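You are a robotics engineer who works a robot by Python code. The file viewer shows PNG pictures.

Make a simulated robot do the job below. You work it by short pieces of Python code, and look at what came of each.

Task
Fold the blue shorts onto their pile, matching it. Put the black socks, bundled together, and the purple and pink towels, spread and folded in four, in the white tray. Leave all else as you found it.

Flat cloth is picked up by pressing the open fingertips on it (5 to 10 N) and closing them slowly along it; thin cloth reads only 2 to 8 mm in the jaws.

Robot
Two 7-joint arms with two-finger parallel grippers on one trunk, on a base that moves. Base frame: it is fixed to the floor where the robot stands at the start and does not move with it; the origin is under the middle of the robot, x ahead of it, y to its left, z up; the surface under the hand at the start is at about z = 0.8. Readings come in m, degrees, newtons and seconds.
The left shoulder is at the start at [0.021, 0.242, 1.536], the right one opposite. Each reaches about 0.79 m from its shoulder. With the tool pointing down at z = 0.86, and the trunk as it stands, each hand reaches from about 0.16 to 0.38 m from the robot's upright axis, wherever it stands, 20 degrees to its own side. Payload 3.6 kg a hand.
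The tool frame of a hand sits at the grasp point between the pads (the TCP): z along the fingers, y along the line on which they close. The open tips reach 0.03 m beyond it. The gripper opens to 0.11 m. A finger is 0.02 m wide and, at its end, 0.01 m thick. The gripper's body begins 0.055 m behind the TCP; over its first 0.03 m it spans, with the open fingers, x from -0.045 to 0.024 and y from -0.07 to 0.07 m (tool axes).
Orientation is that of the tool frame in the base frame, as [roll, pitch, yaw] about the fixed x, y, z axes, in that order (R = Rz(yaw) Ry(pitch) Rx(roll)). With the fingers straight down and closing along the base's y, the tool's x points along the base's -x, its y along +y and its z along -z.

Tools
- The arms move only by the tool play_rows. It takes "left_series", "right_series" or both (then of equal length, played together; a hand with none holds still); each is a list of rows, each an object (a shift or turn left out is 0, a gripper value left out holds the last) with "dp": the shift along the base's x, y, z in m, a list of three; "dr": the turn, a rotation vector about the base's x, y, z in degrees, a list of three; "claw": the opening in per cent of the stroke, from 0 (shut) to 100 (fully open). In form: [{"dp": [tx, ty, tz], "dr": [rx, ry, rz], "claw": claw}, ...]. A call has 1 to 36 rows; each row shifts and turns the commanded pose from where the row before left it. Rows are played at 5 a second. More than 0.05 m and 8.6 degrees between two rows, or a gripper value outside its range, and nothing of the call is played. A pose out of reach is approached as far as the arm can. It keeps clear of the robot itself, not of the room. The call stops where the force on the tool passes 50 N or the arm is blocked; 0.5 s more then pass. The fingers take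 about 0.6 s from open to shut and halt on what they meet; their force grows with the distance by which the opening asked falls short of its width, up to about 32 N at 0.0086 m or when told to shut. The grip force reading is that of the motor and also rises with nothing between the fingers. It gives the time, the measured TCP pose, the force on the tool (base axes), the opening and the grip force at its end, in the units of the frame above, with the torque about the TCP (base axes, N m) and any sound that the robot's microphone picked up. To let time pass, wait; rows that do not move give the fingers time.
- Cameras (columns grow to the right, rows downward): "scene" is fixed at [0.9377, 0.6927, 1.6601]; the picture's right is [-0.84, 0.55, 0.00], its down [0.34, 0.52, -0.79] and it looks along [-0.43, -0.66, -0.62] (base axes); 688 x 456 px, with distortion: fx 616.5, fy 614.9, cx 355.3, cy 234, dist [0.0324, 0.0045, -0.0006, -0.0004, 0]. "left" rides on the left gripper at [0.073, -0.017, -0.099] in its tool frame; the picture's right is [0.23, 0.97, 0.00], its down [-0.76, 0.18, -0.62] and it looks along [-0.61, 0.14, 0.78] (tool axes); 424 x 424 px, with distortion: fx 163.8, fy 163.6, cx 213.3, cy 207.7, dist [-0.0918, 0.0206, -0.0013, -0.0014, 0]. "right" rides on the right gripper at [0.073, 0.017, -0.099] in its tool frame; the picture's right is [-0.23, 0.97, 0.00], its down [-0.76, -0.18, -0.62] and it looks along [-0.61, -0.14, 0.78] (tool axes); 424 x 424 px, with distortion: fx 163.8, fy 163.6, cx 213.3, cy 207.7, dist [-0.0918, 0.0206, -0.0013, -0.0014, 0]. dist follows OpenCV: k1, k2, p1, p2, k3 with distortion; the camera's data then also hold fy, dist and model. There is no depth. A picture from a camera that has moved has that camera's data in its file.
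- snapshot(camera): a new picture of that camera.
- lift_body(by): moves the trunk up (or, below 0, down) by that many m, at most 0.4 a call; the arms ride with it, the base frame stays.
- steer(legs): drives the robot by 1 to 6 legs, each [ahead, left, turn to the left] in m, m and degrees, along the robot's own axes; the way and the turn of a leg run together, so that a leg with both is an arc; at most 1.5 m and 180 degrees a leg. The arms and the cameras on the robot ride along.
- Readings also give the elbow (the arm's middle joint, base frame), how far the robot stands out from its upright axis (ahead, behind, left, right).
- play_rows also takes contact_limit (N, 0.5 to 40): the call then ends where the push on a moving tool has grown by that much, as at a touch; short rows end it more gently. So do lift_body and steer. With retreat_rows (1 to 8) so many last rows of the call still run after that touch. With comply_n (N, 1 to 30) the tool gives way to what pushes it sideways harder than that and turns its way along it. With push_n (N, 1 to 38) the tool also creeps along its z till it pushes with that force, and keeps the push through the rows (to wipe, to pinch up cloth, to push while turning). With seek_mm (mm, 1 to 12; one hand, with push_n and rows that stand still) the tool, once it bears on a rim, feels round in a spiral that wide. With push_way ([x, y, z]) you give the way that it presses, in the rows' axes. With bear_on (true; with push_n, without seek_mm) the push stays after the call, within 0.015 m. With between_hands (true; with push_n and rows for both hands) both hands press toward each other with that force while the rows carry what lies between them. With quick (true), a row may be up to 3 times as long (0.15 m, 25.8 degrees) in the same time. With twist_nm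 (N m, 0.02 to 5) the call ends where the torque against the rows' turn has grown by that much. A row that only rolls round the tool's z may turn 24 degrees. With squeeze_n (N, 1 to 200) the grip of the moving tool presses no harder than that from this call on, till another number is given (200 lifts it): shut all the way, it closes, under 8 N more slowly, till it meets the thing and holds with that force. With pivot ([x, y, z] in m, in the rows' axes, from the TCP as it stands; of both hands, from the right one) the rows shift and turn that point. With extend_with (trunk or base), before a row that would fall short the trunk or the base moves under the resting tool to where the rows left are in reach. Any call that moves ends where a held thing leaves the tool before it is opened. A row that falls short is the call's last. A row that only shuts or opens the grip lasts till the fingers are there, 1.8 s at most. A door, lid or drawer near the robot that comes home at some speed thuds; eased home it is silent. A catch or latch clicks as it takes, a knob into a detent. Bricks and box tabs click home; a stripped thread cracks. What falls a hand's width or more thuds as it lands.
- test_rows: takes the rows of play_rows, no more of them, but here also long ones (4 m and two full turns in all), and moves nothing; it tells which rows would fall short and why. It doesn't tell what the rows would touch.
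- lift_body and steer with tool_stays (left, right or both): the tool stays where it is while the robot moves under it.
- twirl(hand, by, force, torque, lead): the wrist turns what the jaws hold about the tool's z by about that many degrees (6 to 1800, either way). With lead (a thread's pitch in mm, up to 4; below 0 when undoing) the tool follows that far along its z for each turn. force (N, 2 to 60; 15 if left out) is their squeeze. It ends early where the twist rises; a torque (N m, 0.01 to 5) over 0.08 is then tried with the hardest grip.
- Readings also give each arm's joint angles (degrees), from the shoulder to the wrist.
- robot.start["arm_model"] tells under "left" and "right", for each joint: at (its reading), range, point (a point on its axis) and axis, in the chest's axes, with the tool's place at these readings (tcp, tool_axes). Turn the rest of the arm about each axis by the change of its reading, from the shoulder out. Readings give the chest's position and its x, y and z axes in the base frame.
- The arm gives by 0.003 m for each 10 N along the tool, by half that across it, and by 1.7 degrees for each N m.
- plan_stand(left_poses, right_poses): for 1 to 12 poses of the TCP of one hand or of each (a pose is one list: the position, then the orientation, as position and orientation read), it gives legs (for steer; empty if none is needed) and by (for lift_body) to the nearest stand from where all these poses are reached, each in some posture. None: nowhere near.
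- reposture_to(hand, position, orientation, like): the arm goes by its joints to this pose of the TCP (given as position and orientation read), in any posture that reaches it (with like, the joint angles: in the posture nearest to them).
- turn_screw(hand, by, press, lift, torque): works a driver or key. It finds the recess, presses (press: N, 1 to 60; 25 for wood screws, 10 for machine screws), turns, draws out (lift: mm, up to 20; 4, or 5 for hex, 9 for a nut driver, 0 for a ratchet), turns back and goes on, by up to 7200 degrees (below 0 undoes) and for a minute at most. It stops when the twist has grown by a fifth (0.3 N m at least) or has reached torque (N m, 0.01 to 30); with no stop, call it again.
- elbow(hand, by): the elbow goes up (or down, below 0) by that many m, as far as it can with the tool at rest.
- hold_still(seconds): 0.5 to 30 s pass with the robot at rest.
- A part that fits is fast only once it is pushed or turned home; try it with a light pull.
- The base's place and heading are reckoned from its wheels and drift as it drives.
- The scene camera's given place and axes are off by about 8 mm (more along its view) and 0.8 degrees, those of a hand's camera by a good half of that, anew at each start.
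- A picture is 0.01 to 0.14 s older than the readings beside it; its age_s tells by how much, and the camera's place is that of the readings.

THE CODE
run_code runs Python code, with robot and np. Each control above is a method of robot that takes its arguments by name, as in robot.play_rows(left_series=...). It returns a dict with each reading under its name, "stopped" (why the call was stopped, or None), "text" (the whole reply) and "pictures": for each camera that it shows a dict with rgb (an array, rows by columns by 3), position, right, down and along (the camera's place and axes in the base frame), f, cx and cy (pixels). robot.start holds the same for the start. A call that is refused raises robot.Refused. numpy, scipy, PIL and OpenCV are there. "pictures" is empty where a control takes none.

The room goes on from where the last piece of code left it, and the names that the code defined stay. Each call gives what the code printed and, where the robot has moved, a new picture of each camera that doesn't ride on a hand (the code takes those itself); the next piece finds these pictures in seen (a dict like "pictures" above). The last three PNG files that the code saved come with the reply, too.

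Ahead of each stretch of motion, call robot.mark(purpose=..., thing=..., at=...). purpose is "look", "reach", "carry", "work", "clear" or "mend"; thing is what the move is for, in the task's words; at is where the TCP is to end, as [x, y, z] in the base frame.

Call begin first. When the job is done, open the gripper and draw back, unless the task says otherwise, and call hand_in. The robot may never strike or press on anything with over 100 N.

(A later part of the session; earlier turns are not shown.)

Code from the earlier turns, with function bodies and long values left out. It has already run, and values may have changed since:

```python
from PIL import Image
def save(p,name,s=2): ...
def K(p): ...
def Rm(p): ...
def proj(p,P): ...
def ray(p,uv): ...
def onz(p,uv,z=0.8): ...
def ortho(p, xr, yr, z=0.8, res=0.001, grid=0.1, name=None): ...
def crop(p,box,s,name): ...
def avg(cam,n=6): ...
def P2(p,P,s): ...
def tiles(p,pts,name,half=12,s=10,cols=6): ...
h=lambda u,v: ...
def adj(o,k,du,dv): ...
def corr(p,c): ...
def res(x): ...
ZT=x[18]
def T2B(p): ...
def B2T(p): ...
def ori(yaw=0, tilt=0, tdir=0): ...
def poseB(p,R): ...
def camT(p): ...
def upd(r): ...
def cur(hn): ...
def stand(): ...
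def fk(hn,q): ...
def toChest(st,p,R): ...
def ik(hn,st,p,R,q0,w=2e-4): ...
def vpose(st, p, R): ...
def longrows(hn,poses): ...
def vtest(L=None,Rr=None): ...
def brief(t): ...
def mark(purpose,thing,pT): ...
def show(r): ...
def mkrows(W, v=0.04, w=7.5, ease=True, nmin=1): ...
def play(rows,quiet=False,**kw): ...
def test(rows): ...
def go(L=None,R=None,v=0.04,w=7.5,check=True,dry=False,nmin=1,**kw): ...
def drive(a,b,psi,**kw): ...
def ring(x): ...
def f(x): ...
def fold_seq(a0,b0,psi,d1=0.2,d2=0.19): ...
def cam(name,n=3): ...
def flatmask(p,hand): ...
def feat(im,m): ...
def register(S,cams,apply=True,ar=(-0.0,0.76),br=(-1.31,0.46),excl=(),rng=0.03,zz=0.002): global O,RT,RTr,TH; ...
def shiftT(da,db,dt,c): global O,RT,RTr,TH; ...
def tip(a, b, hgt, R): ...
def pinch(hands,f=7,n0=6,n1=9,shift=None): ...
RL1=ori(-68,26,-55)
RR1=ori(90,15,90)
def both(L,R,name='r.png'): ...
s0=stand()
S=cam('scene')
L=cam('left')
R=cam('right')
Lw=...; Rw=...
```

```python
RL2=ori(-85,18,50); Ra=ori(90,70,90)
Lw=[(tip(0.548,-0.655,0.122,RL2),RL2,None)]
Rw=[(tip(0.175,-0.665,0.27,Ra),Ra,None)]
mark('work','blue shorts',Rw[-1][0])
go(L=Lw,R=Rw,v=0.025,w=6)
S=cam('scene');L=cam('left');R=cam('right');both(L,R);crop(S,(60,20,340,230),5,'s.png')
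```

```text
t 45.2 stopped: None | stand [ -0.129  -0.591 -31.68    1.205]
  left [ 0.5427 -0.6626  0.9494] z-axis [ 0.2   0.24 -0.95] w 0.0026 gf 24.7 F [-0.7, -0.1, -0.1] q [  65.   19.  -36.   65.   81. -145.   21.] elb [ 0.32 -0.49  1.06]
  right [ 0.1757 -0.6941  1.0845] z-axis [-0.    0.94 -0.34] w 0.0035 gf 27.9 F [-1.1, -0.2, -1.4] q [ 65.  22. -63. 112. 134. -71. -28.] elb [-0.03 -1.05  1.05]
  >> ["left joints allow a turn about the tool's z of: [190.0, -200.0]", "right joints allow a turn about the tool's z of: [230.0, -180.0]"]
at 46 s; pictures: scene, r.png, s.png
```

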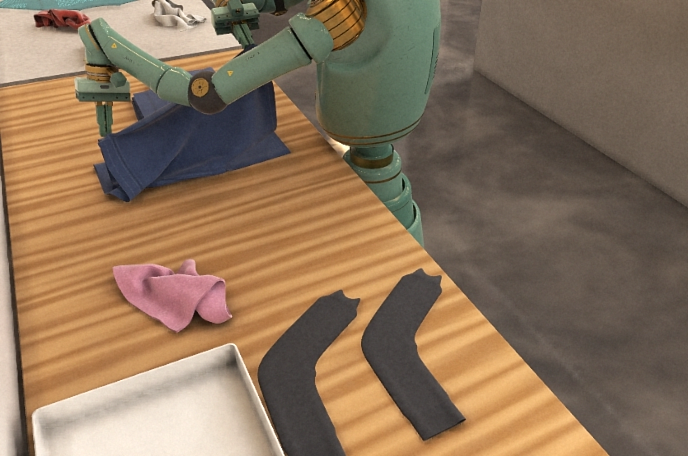

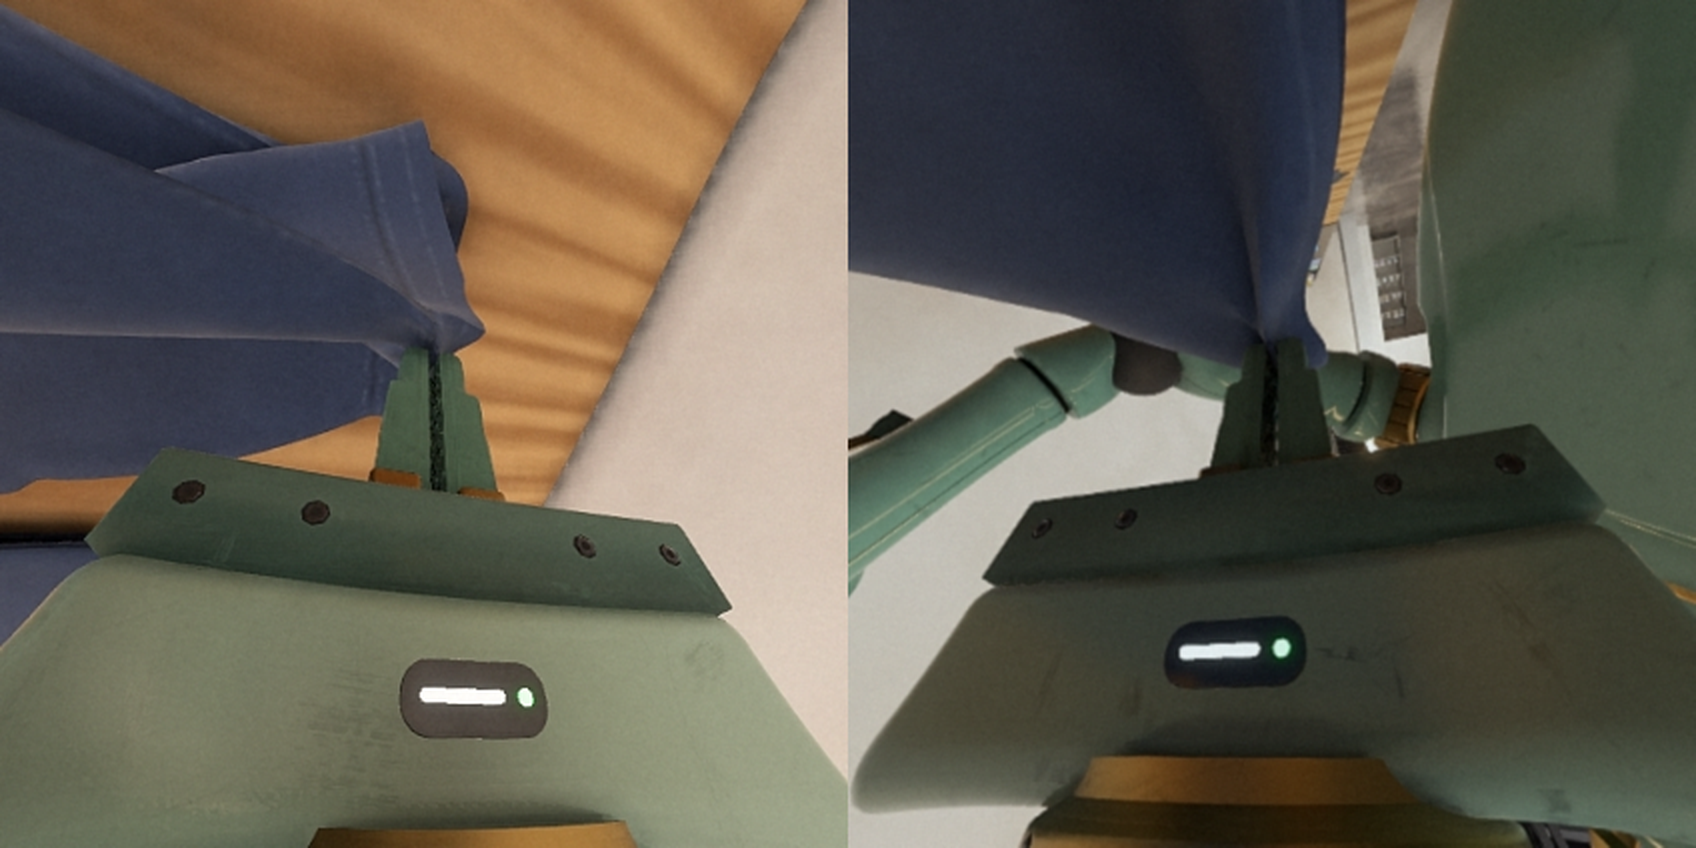

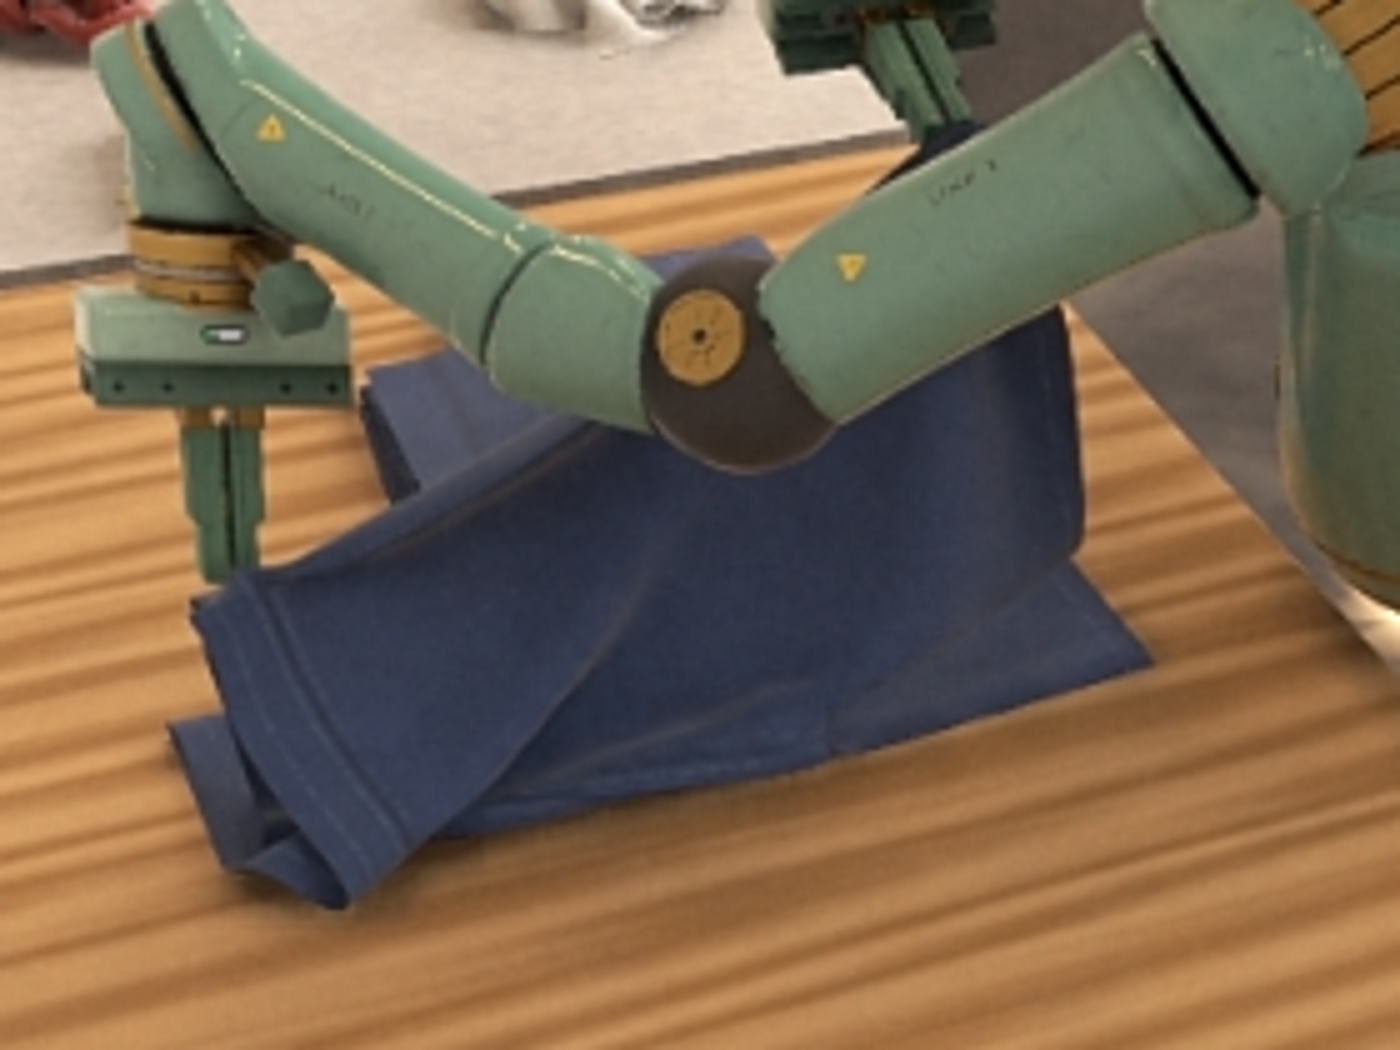

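```python
def ona(p,uv,a,ax=0):
    d=ray(p,uv); t=(a-p['position'][ax])/d[:,ax]; return p['position']+d*t[:,None]
cp=lambda u,v,box,s:(box[0]+(u+.5)/s-.5,box[1]+(v+.5)/s-.5)
for a in (0.11,0.125,0.14): print(a,ona(S,[cp(1082,540,(60,20),5),cp(1070,560,(60,20),5),cp(1080,450,(60,20),5)],a))
print(onz(S,[cp(825,755,(60,20),5),cp(835,690,(60,20),5),cp(1153,662,(60,20),5),cp(168,722,(60,20),5),cp(222,870,(60,20),5)],0.80))
g=lambda p:dict(p,rgb=np.clip(255*(p['rgb']/255.)**0.6*1.25-50,0,255).astype(np.uint8))
S=cam('scene',8)
crop(g(S),(190,80,310,180),11,'s.png'); both(g(L),g(R))
```

```text
0.11 [[ 0.11   -0.695   0.8192]
 [ 0.11   -0.7195  0.7942]
 [ 0.11   -0.6856  0.8787]]
0.125 [[ 0.125  -0.6494  0.8453]
 [ 0.125  -0.6732  0.8211]
 [ 0.125  -0.6403  0.903 ]]
0.14 [[ 0.14   -0.6038  0.8714]
 [ 0.14   -0.6268  0.8481]
 [ 0.14   -0.595   0.9272]]
[[ 0.2967 -0.5719  0.8   ]
 [ 0.2735 -0.6309  0.8   ]
 [ 0.1117 -0.5863  0.8   ]
 [ 0.5911 -0.7449  0.8   ]
 [ 0.5875 -0.5954  0.8   ]]
at 46 s; pictures: s.png, r.png
```

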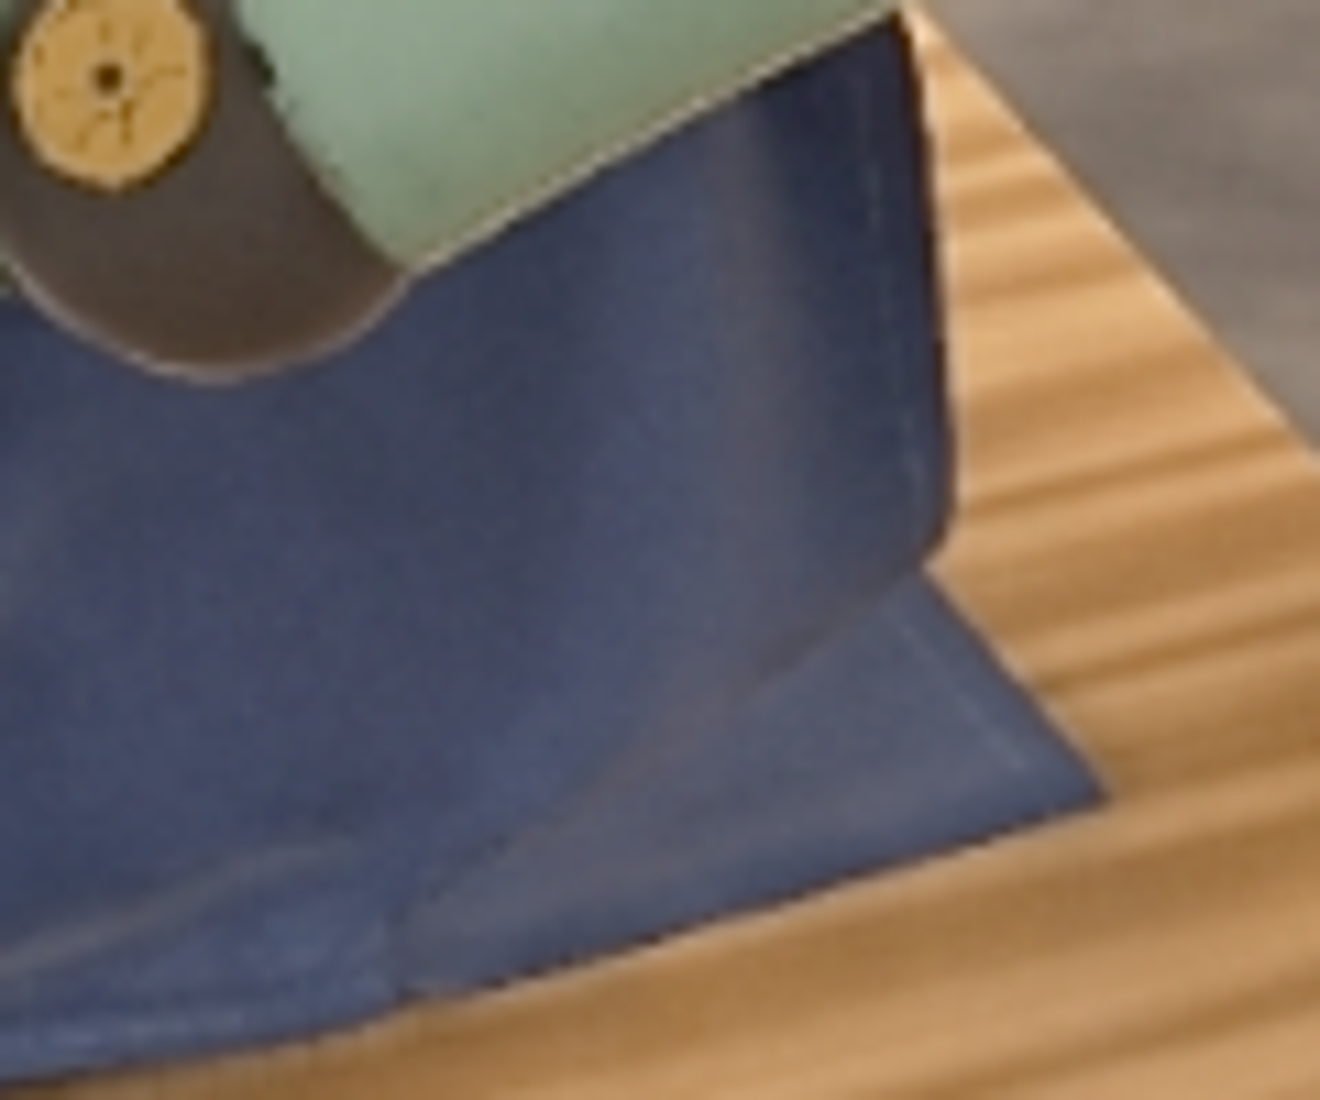

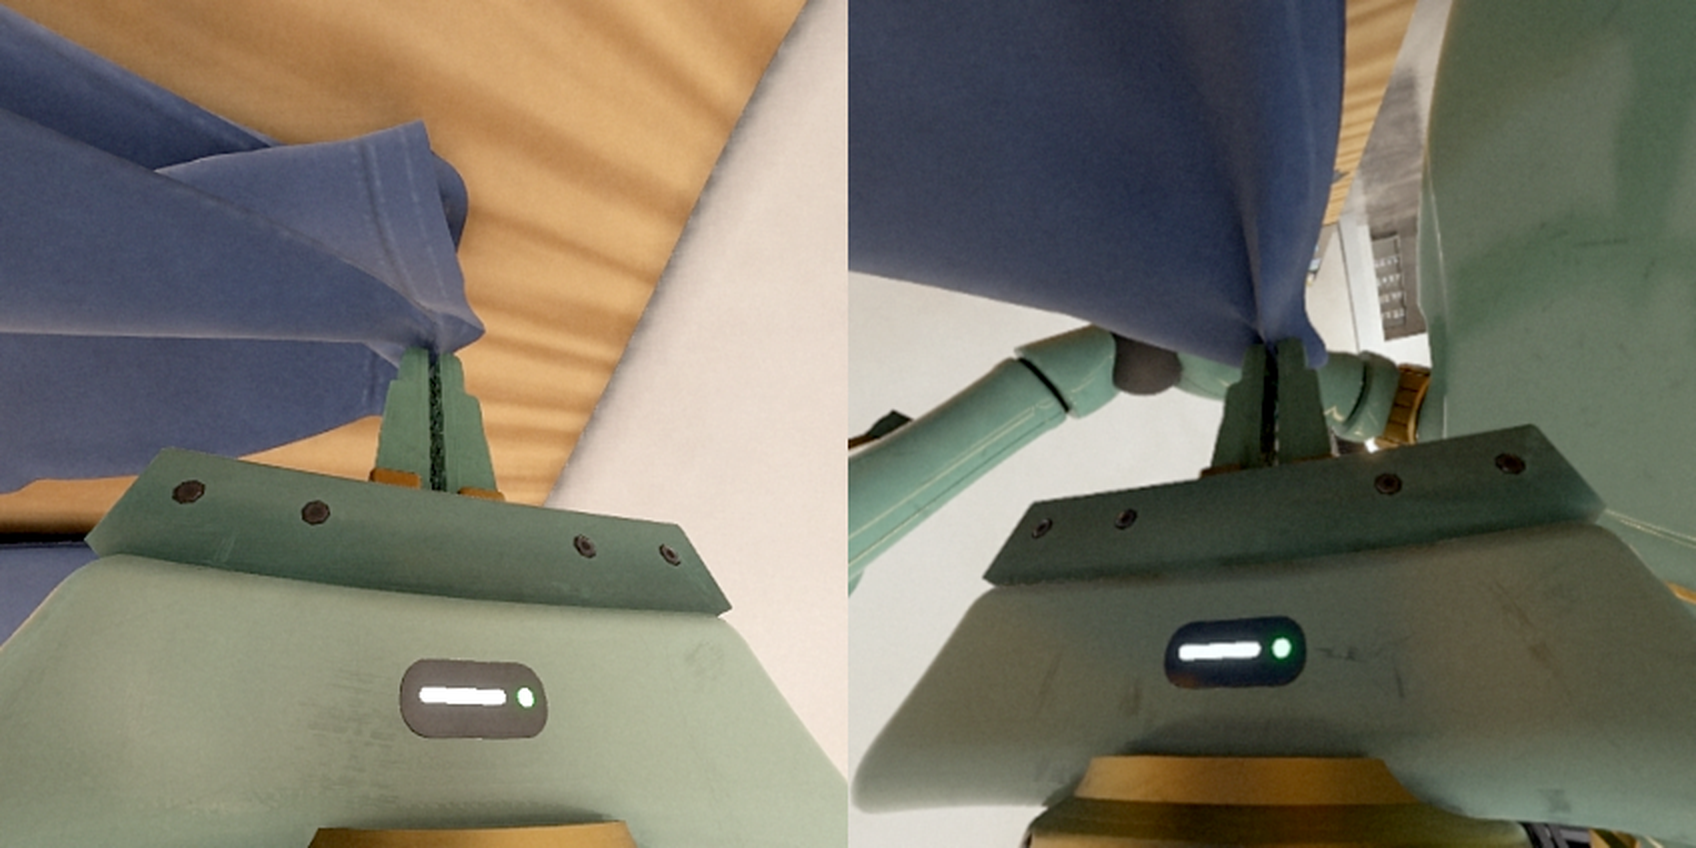

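```python
Ra=ori(90,72,90);Rb=ori(90,65,90);Rc=ori(90,42,90)
Lw=[(tip(0.549,-0.645,0.11,RL2),RL2,None),(tip(0.551,-0.675,0.08,RL2),RL2,None),(tip(0.553,-0.703,0.05,RL2),RL2,None),(tip(0.555,-0.72,0.022,RL2),RL2,None)]
Rw=[(tip(0.172,-0.612,0.25,Ra),Ra,None),(tip(0.168,-0.70,0.18,Ra),Ra,None),(tip(0.165,-0.79,0.095,Rb),Rb,None),(tip(0.165,-0.846,0.022,Rc),Rc,None)]
mark('work','blue shorts',Rw[-1][0])
go(L=Lw,R=Rw,v=0.02,w=5)
S=cam('scene');L=cam('left');R=cam('right');both(L,R);crop(S,(60,20,340,230),5,'s.png')
```

```text
t 50.6 stopped: None | stand [ -0.129  -0.591 -31.68    1.206]
  left [ 0.5473 -0.7271  0.8489] z-axis [ 0.2   0.24 -0.95] w 0.0029 gf 24.6 F [-3.8, -1.1, 0.0] q [  74.    2.  -48.   21.   57. -100.   -6.] elb [ 0.3  -0.59  1.1 ]
  right [ 0.1657 -0.8655  0.8465] z-axis [ 0.01  0.67 -0.74] w 0.0035 gf 28.5 F [3.6, 1.6, 1.5] q [ 53.  35. -67.  94. 121. -87. -52.] elb [-0.11 -1.07  1.02]
  >> ["left joints allow a turn about the tool's z of: [160.0, -180.0]", "right joints allow a turn about the tool's z of: [260.0, -130.0]"]
at 51 s; pictures: scene, r.png, s.png
```

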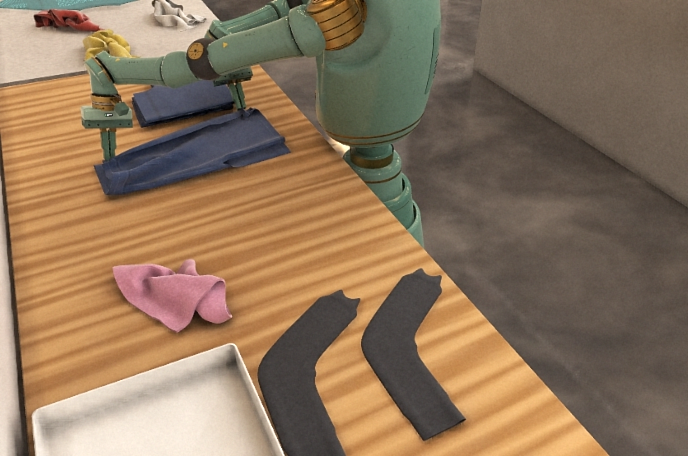

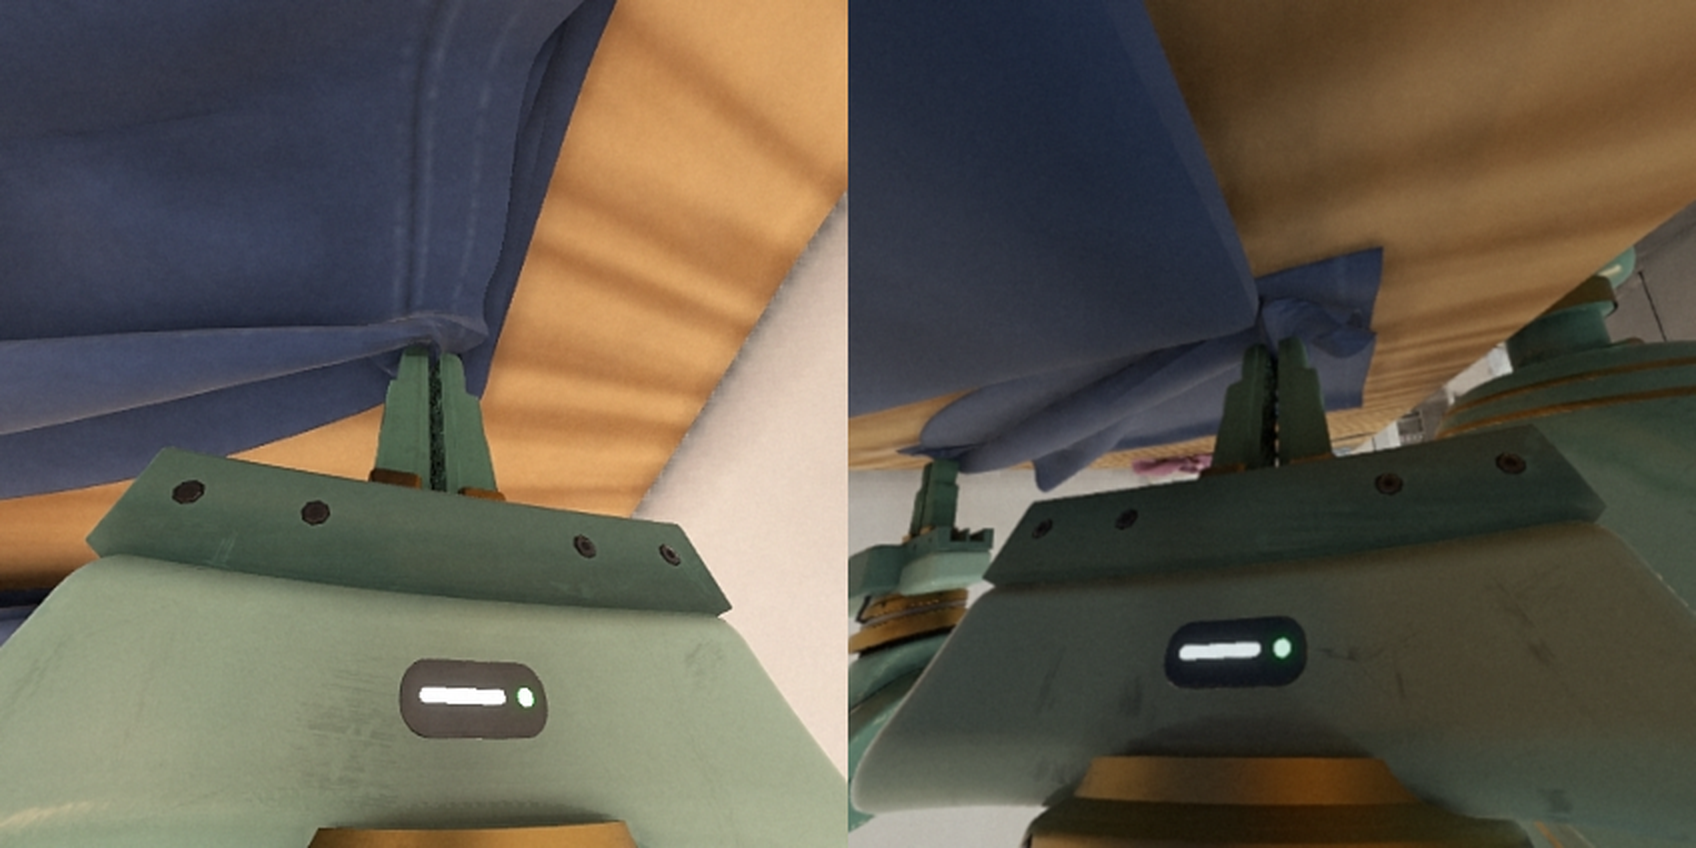

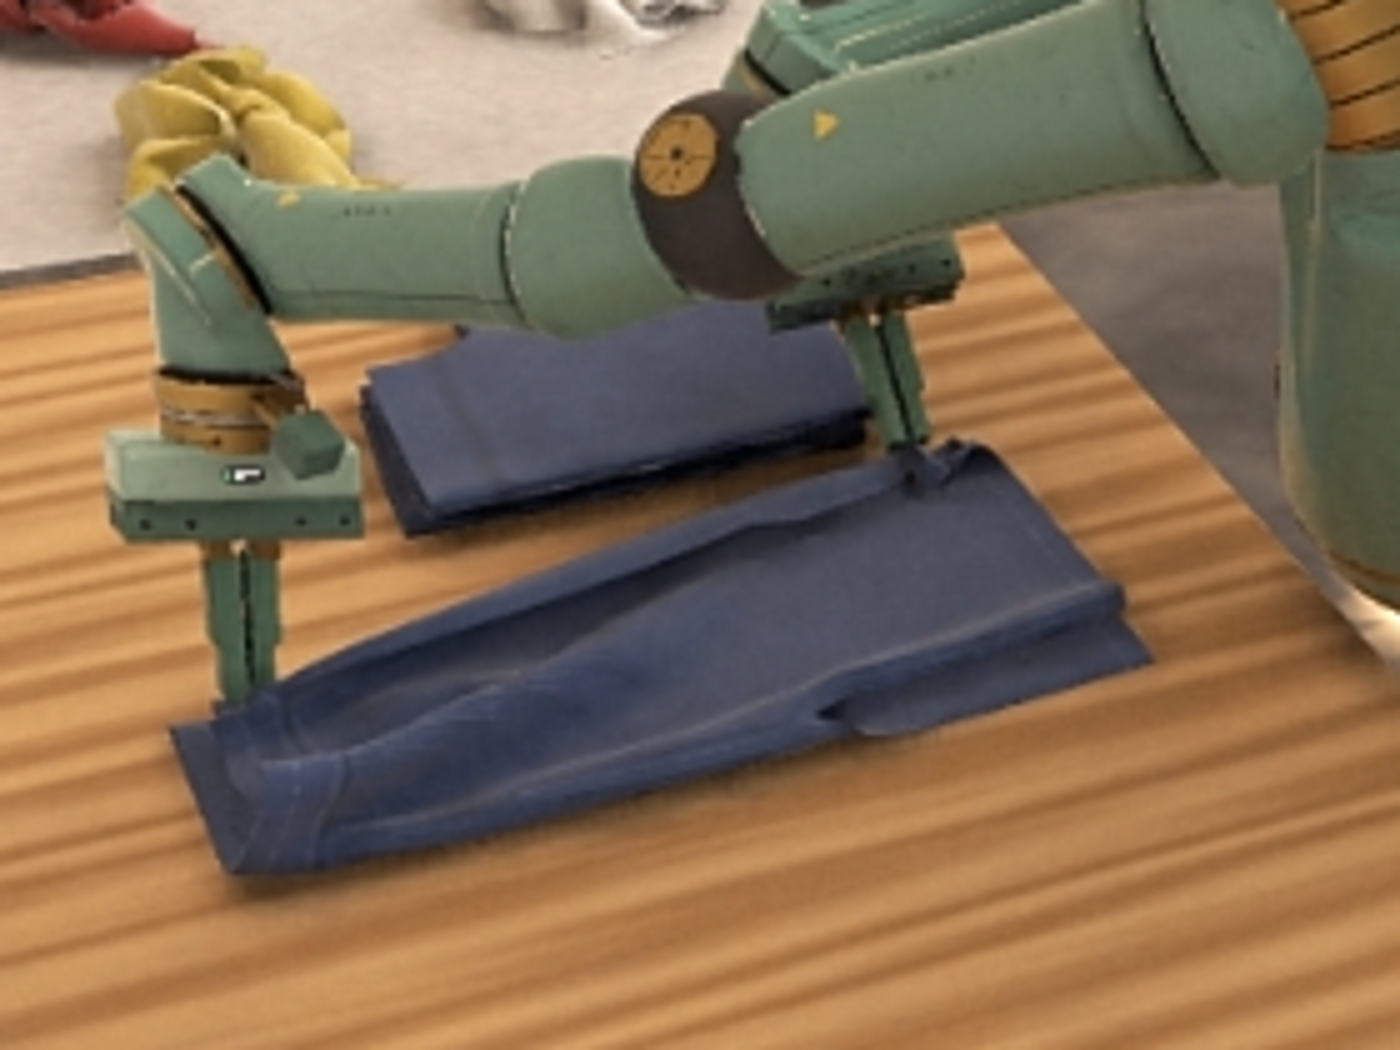

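```python
S=cam('scene',8)
crop(g(S),(85,95,295,205),7.5,'s.png')
ortho(g(S),(0.05,0.68),(-1.0,-0.45),z=ZT+0.008,res=0.0006,grid=0.05,name='l.png');
Image.fromarray(np.hstack([g(L)['rgb'][:260],g(R)['rgb'][:260]])).resize((1696,520),Image.LANCZOS).rotate(180).save('r.png')
```

```text
at 51 s; pictures: s.png, l.png, r.png
```

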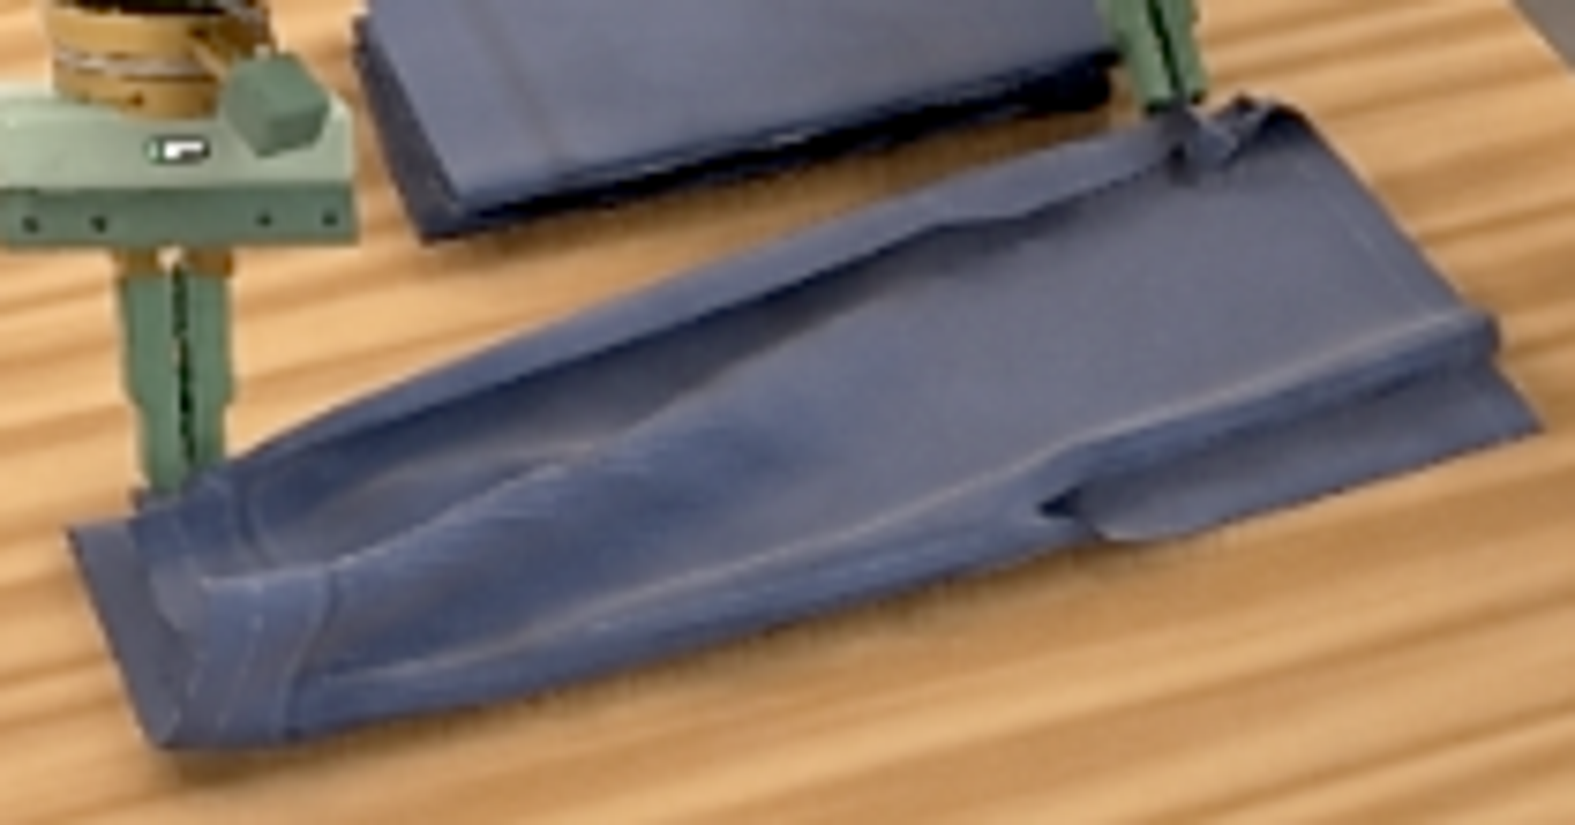

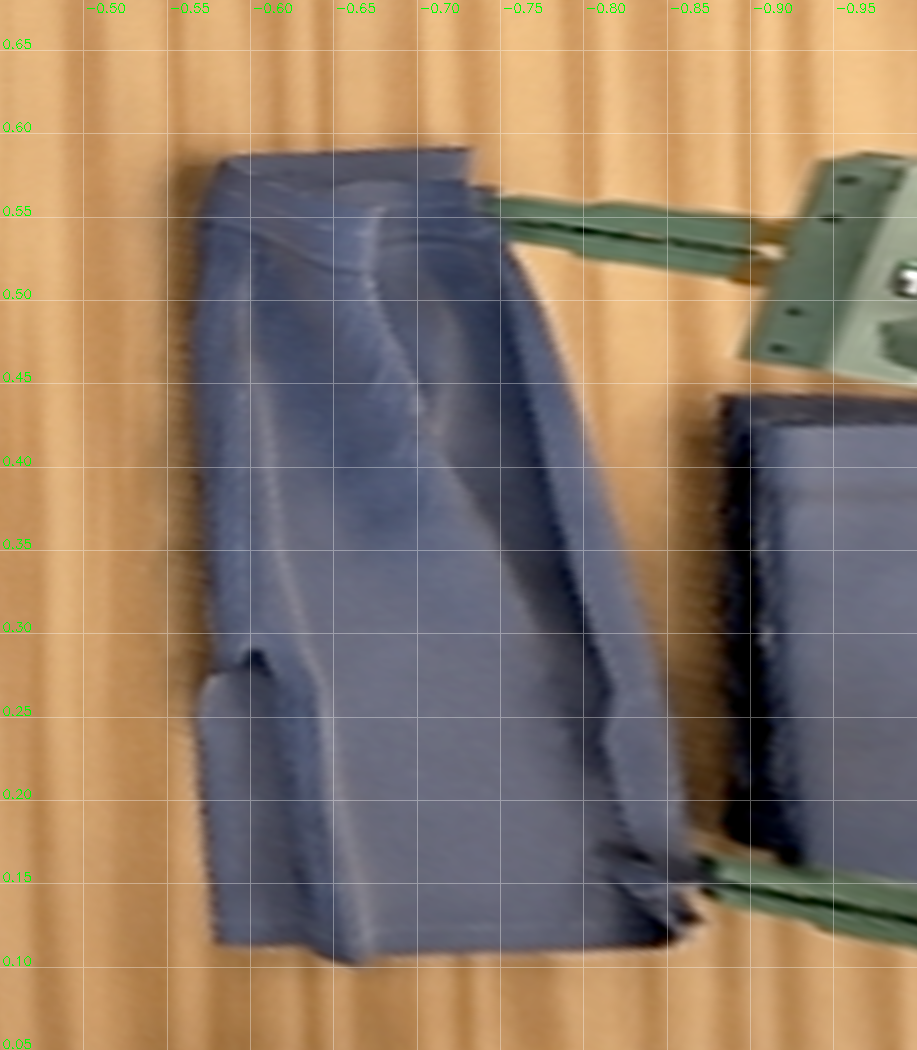

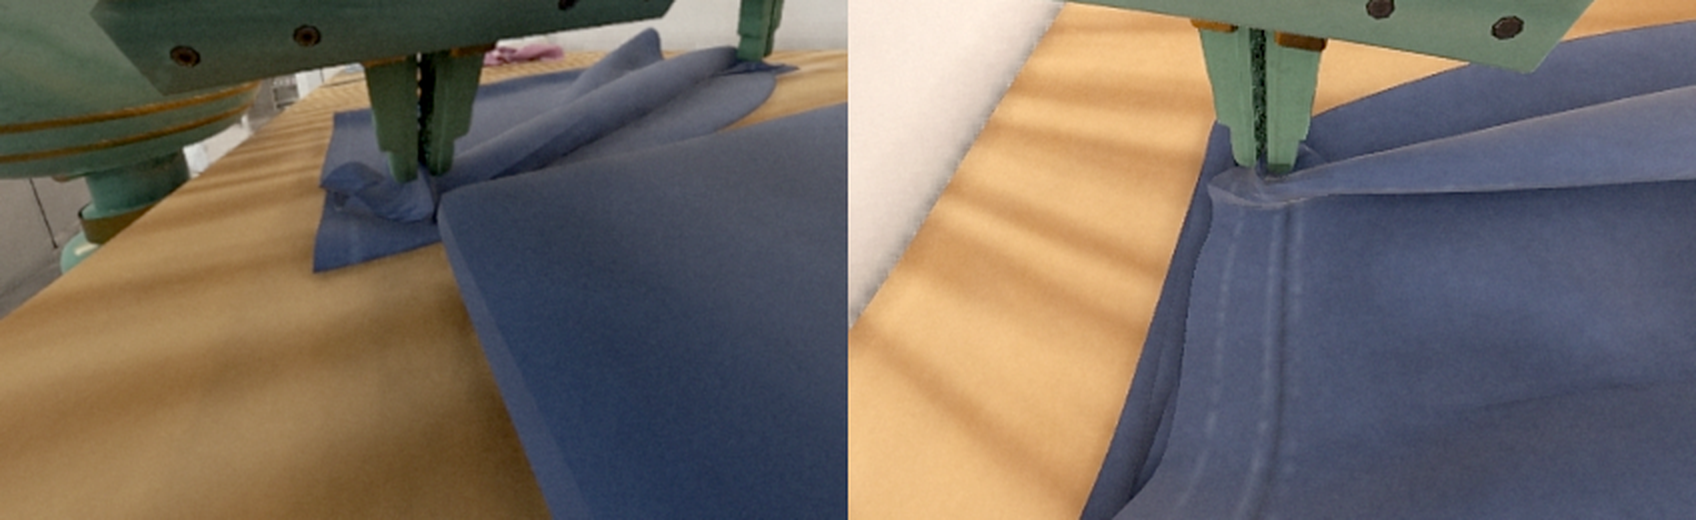

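```python
for bn,bf in [(-0.58,-0.57),(-0.55,-0.55),(-0.52,-0.53),(-0.50,-0.51)]:
  for tl in [(-85,18,50),(-85,30,80)]:
    RL3=ori(*tl); Ra=ori(90,75,90)
    Lw=[(tip(0.545,-0.66,0.075,RL2),RL2,None),(tip(0.545,bf,0.115,RL3),RL3,None),(tip(0.547,bf-0.03,0.085,RL3),RL3,None)]
    Rw=[(tip(0.178,-0.75,0.15,Rb),Rb,None),(tip(0.185,bn,0.275,Ra),Ra,None),(tip(0.175,bn-0.03,0.16,Ra),Ra,None)]
    print(bn,tl,end=' '); go(L=Lw,R=Rw,v=0.025,w=5,dry=True)
```

```text
-0.58 (-85, 18, 50) 21 rows: every row is in reach
-0.58 (-85, 30, 80) 21 rows: every row is in reach
-0.55 (-85, 18, 50) 22 rows: every row is in reach
-0.55 (-85, 30, 80) 22 rows: every row is in reach
-0.52 (-85, 18, 50) 23 rows: every row is in reach
-0.52 (-85, 30, 80) 23 rows: every row is in reach
-0.5 (-85, 18, 50) 23 rows: every row is in reach
-0.5 (-85, 30, 80) 23 rows: every row is in reach
at 51 s; pictures: scene
```

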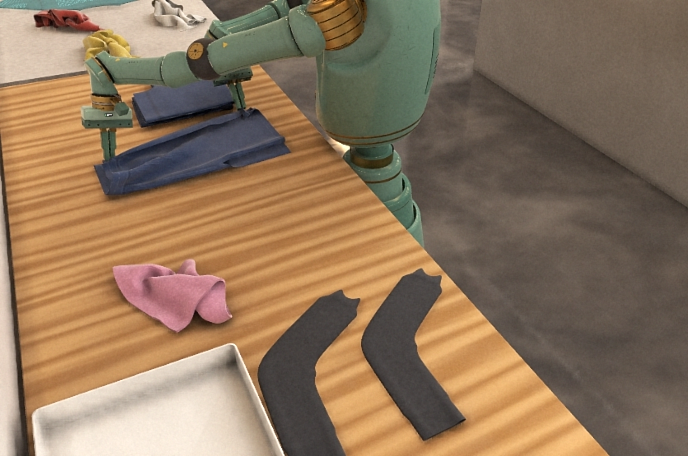

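```python
RL3=ori(-85,25,75); Ra=ori(90,72,90)
Lw=[(tip(0.547,-0.655,0.08,RL2),RL2,None),(tip(0.546,-0.585,0.118,RL3),RL3,None),(tip(0.546,-0.515,0.125,RL3),RL3,None)]
Rw=[(tip(0.176,-0.745,0.155,Rb),Rb,None),(tip(0.183,-0.615,0.268,Ra),Ra,None),(tip(0.183,-0.505,0.275,Ra),Ra,None)]
mark('mend','blue shorts',Rw[-1][0])
go(L=Lw,R=Rw,v=0.025,w=5)
S=cam('scene');L=cam('left');R=cam('right');both(L,R);crop(g(S),(60,20,340,230),5,'s.png')
```

```text
t 55.1 stopped: None | stand [ -0.129  -0.591 -31.68    1.205]
  left [ 0.544  -0.5275  0.9509] z-axis [ 0.11  0.41 -0.9 ] w 0.0026 gf 24.7 F [-0.4, 0.0, -0.5] q [  70.   43.  -59.   75.  109. -148.   28.] elb [ 0.35 -0.38  1.1 ]
  right [ 0.1821 -0.5328  1.0885] z-axis [-0.01  0.95 -0.32] w 0.0035 gf 28.1 F [-1.3, -0.4, -1.6] q [ 65.  -1. -72. 106. 110. -58. -16.] elb [ 0.04 -0.94  1.04]
  >> ["left joints allow a turn about the tool's z of: [200.0, -150.0]", "right joints allow a turn about the tool's z of: [240.0, -160.0]"]
at 56 s; pictures: scene, r.png, s.png
```

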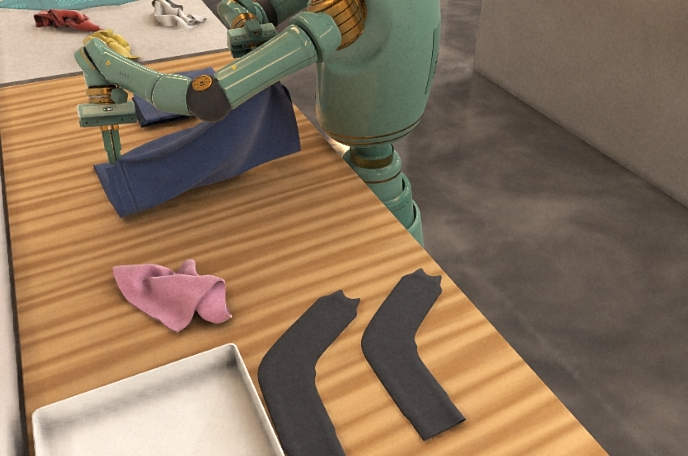

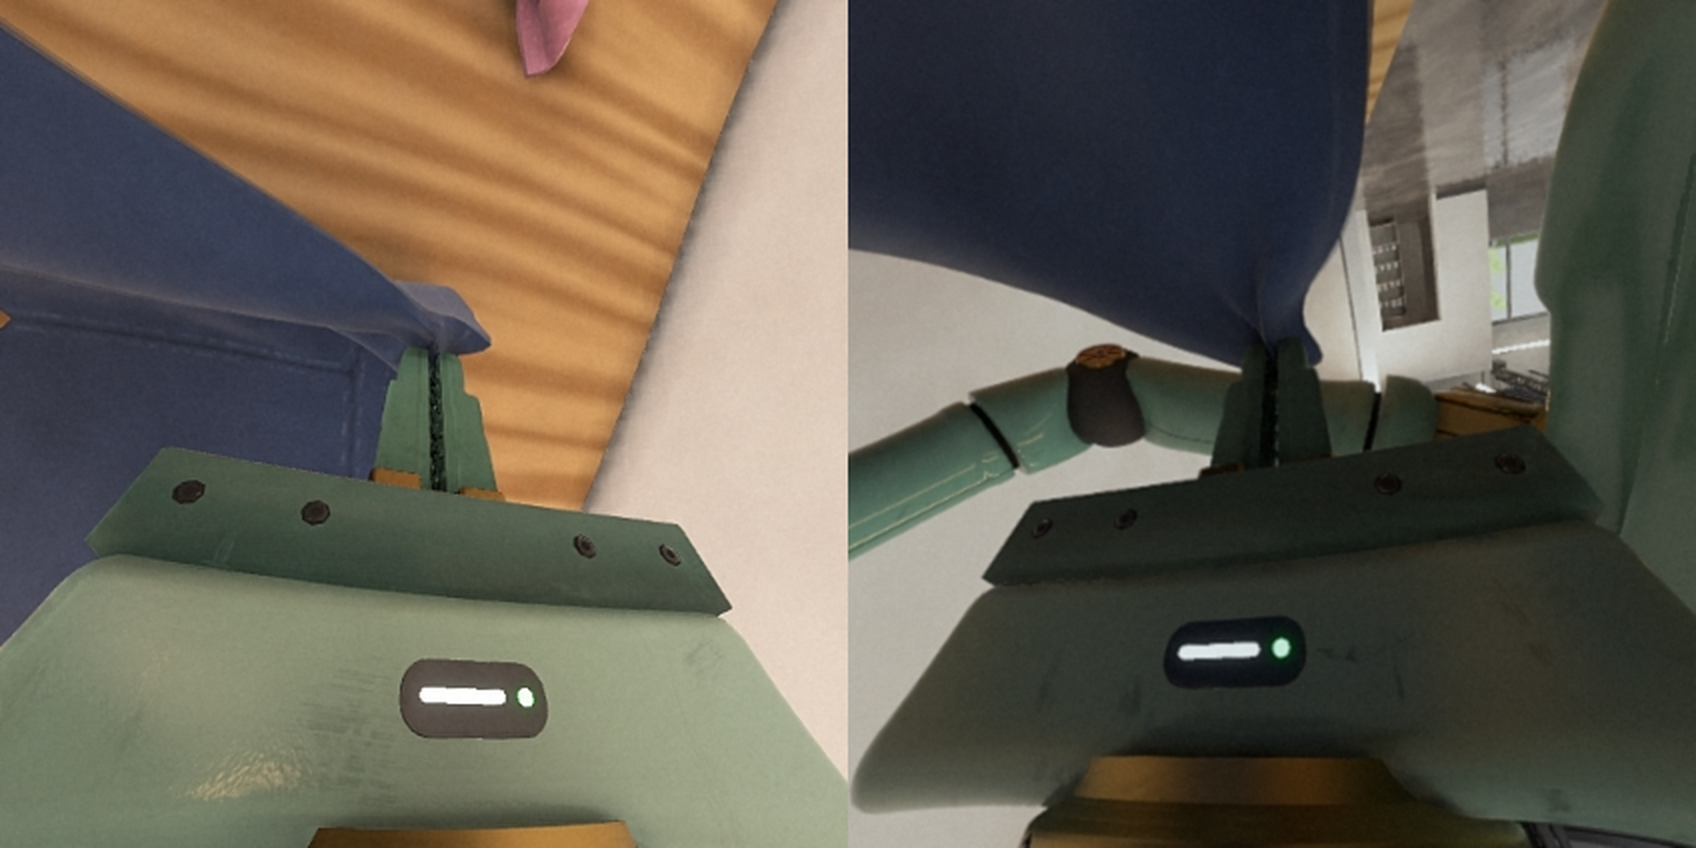

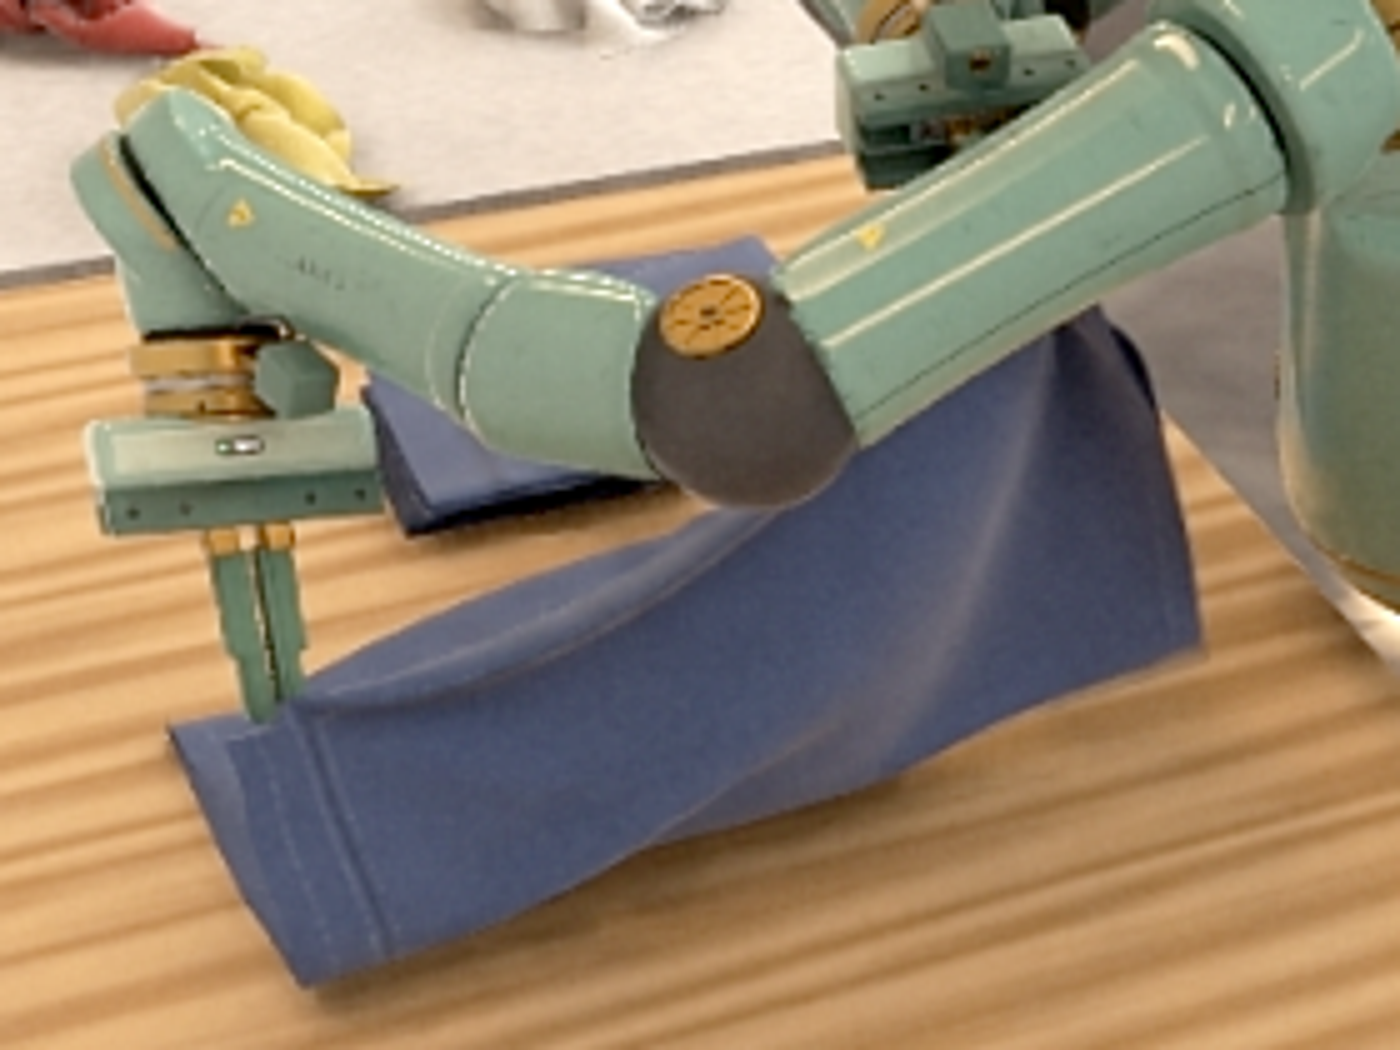

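```python
Ra=ori(90,75,90);Rb=ori(90,65,90);Rc=ori(90,46,90)
Lw=[(tip(0.549,-0.535,0.10,RL3),RL3,None),(tip(0.552,-0.59,0.075,RL3),RL3,None),(tip(0.553,-0.665,0.055,RL3),RL3,None),(tip(0.553,-0.717,0.025,RL2),RL2,None)]
Rw=[(tip(0.175,-0.525,0.205,Ra),Ra,None),(tip(0.17,-0.625,0.135,Ra),Ra,None),(tip(0.168,-0.75,0.09,Rb),Rb,None),(tip(0.172,-0.842,0.027,Rc),Rc,None)]
mark('work','blue shorts',Rw[-1][0])
go(L=Lw,R=Rw,v=0.022,w=5)
S=cam('scene',6);L=cam('left');R=cam('right')
crop(g(S),(85,95,295,205),7.5,'s.png')
ortho(g(S),(0.05,0.68),(-1.0,-0.45),z=ZT+0.008,res=0.0007,grid=0.05,name='l.png');
def both2(L,R,name='r.png'): Image.fromarray(np.hstack([g(R)['rgb'][:280],g(L)['rgb'][:280]])).resize((1696,560),Image.LANCZOS).rotate(180).save(name)
both2(L,R)
```

```text
t 61.0 stopped: None | stand [ -0.129  -0.591 -31.68    1.205]
  left [ 0.5466 -0.7234  0.8527] z-axis [ 0.2   0.23 -0.95] w 0.0026 gf 24.3 F [-1.7, -0.2, 0.1] q [  75.    7.  -65.   28.   74. -101.   -1.] elb [ 0.31 -0.57  1.1 ]
  right [ 0.1719 -0.8641  0.8499] z-axis [ 0.    0.72 -0.69] w 0.0035 gf 28.1 F [0.9, 0.5, -0.3] q [ 54.  34. -68.  90. 126. -86. -55.] elb [-0.11 -1.07  1.02]
  >> ["left joints allow a turn about the tool's z of: [170.0, -170.0]", "right joints allow a turn about the tool's z of: [260.0, -130.0]"]
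at 61 s; pictures: scene, s.png, l.png, r.png
```

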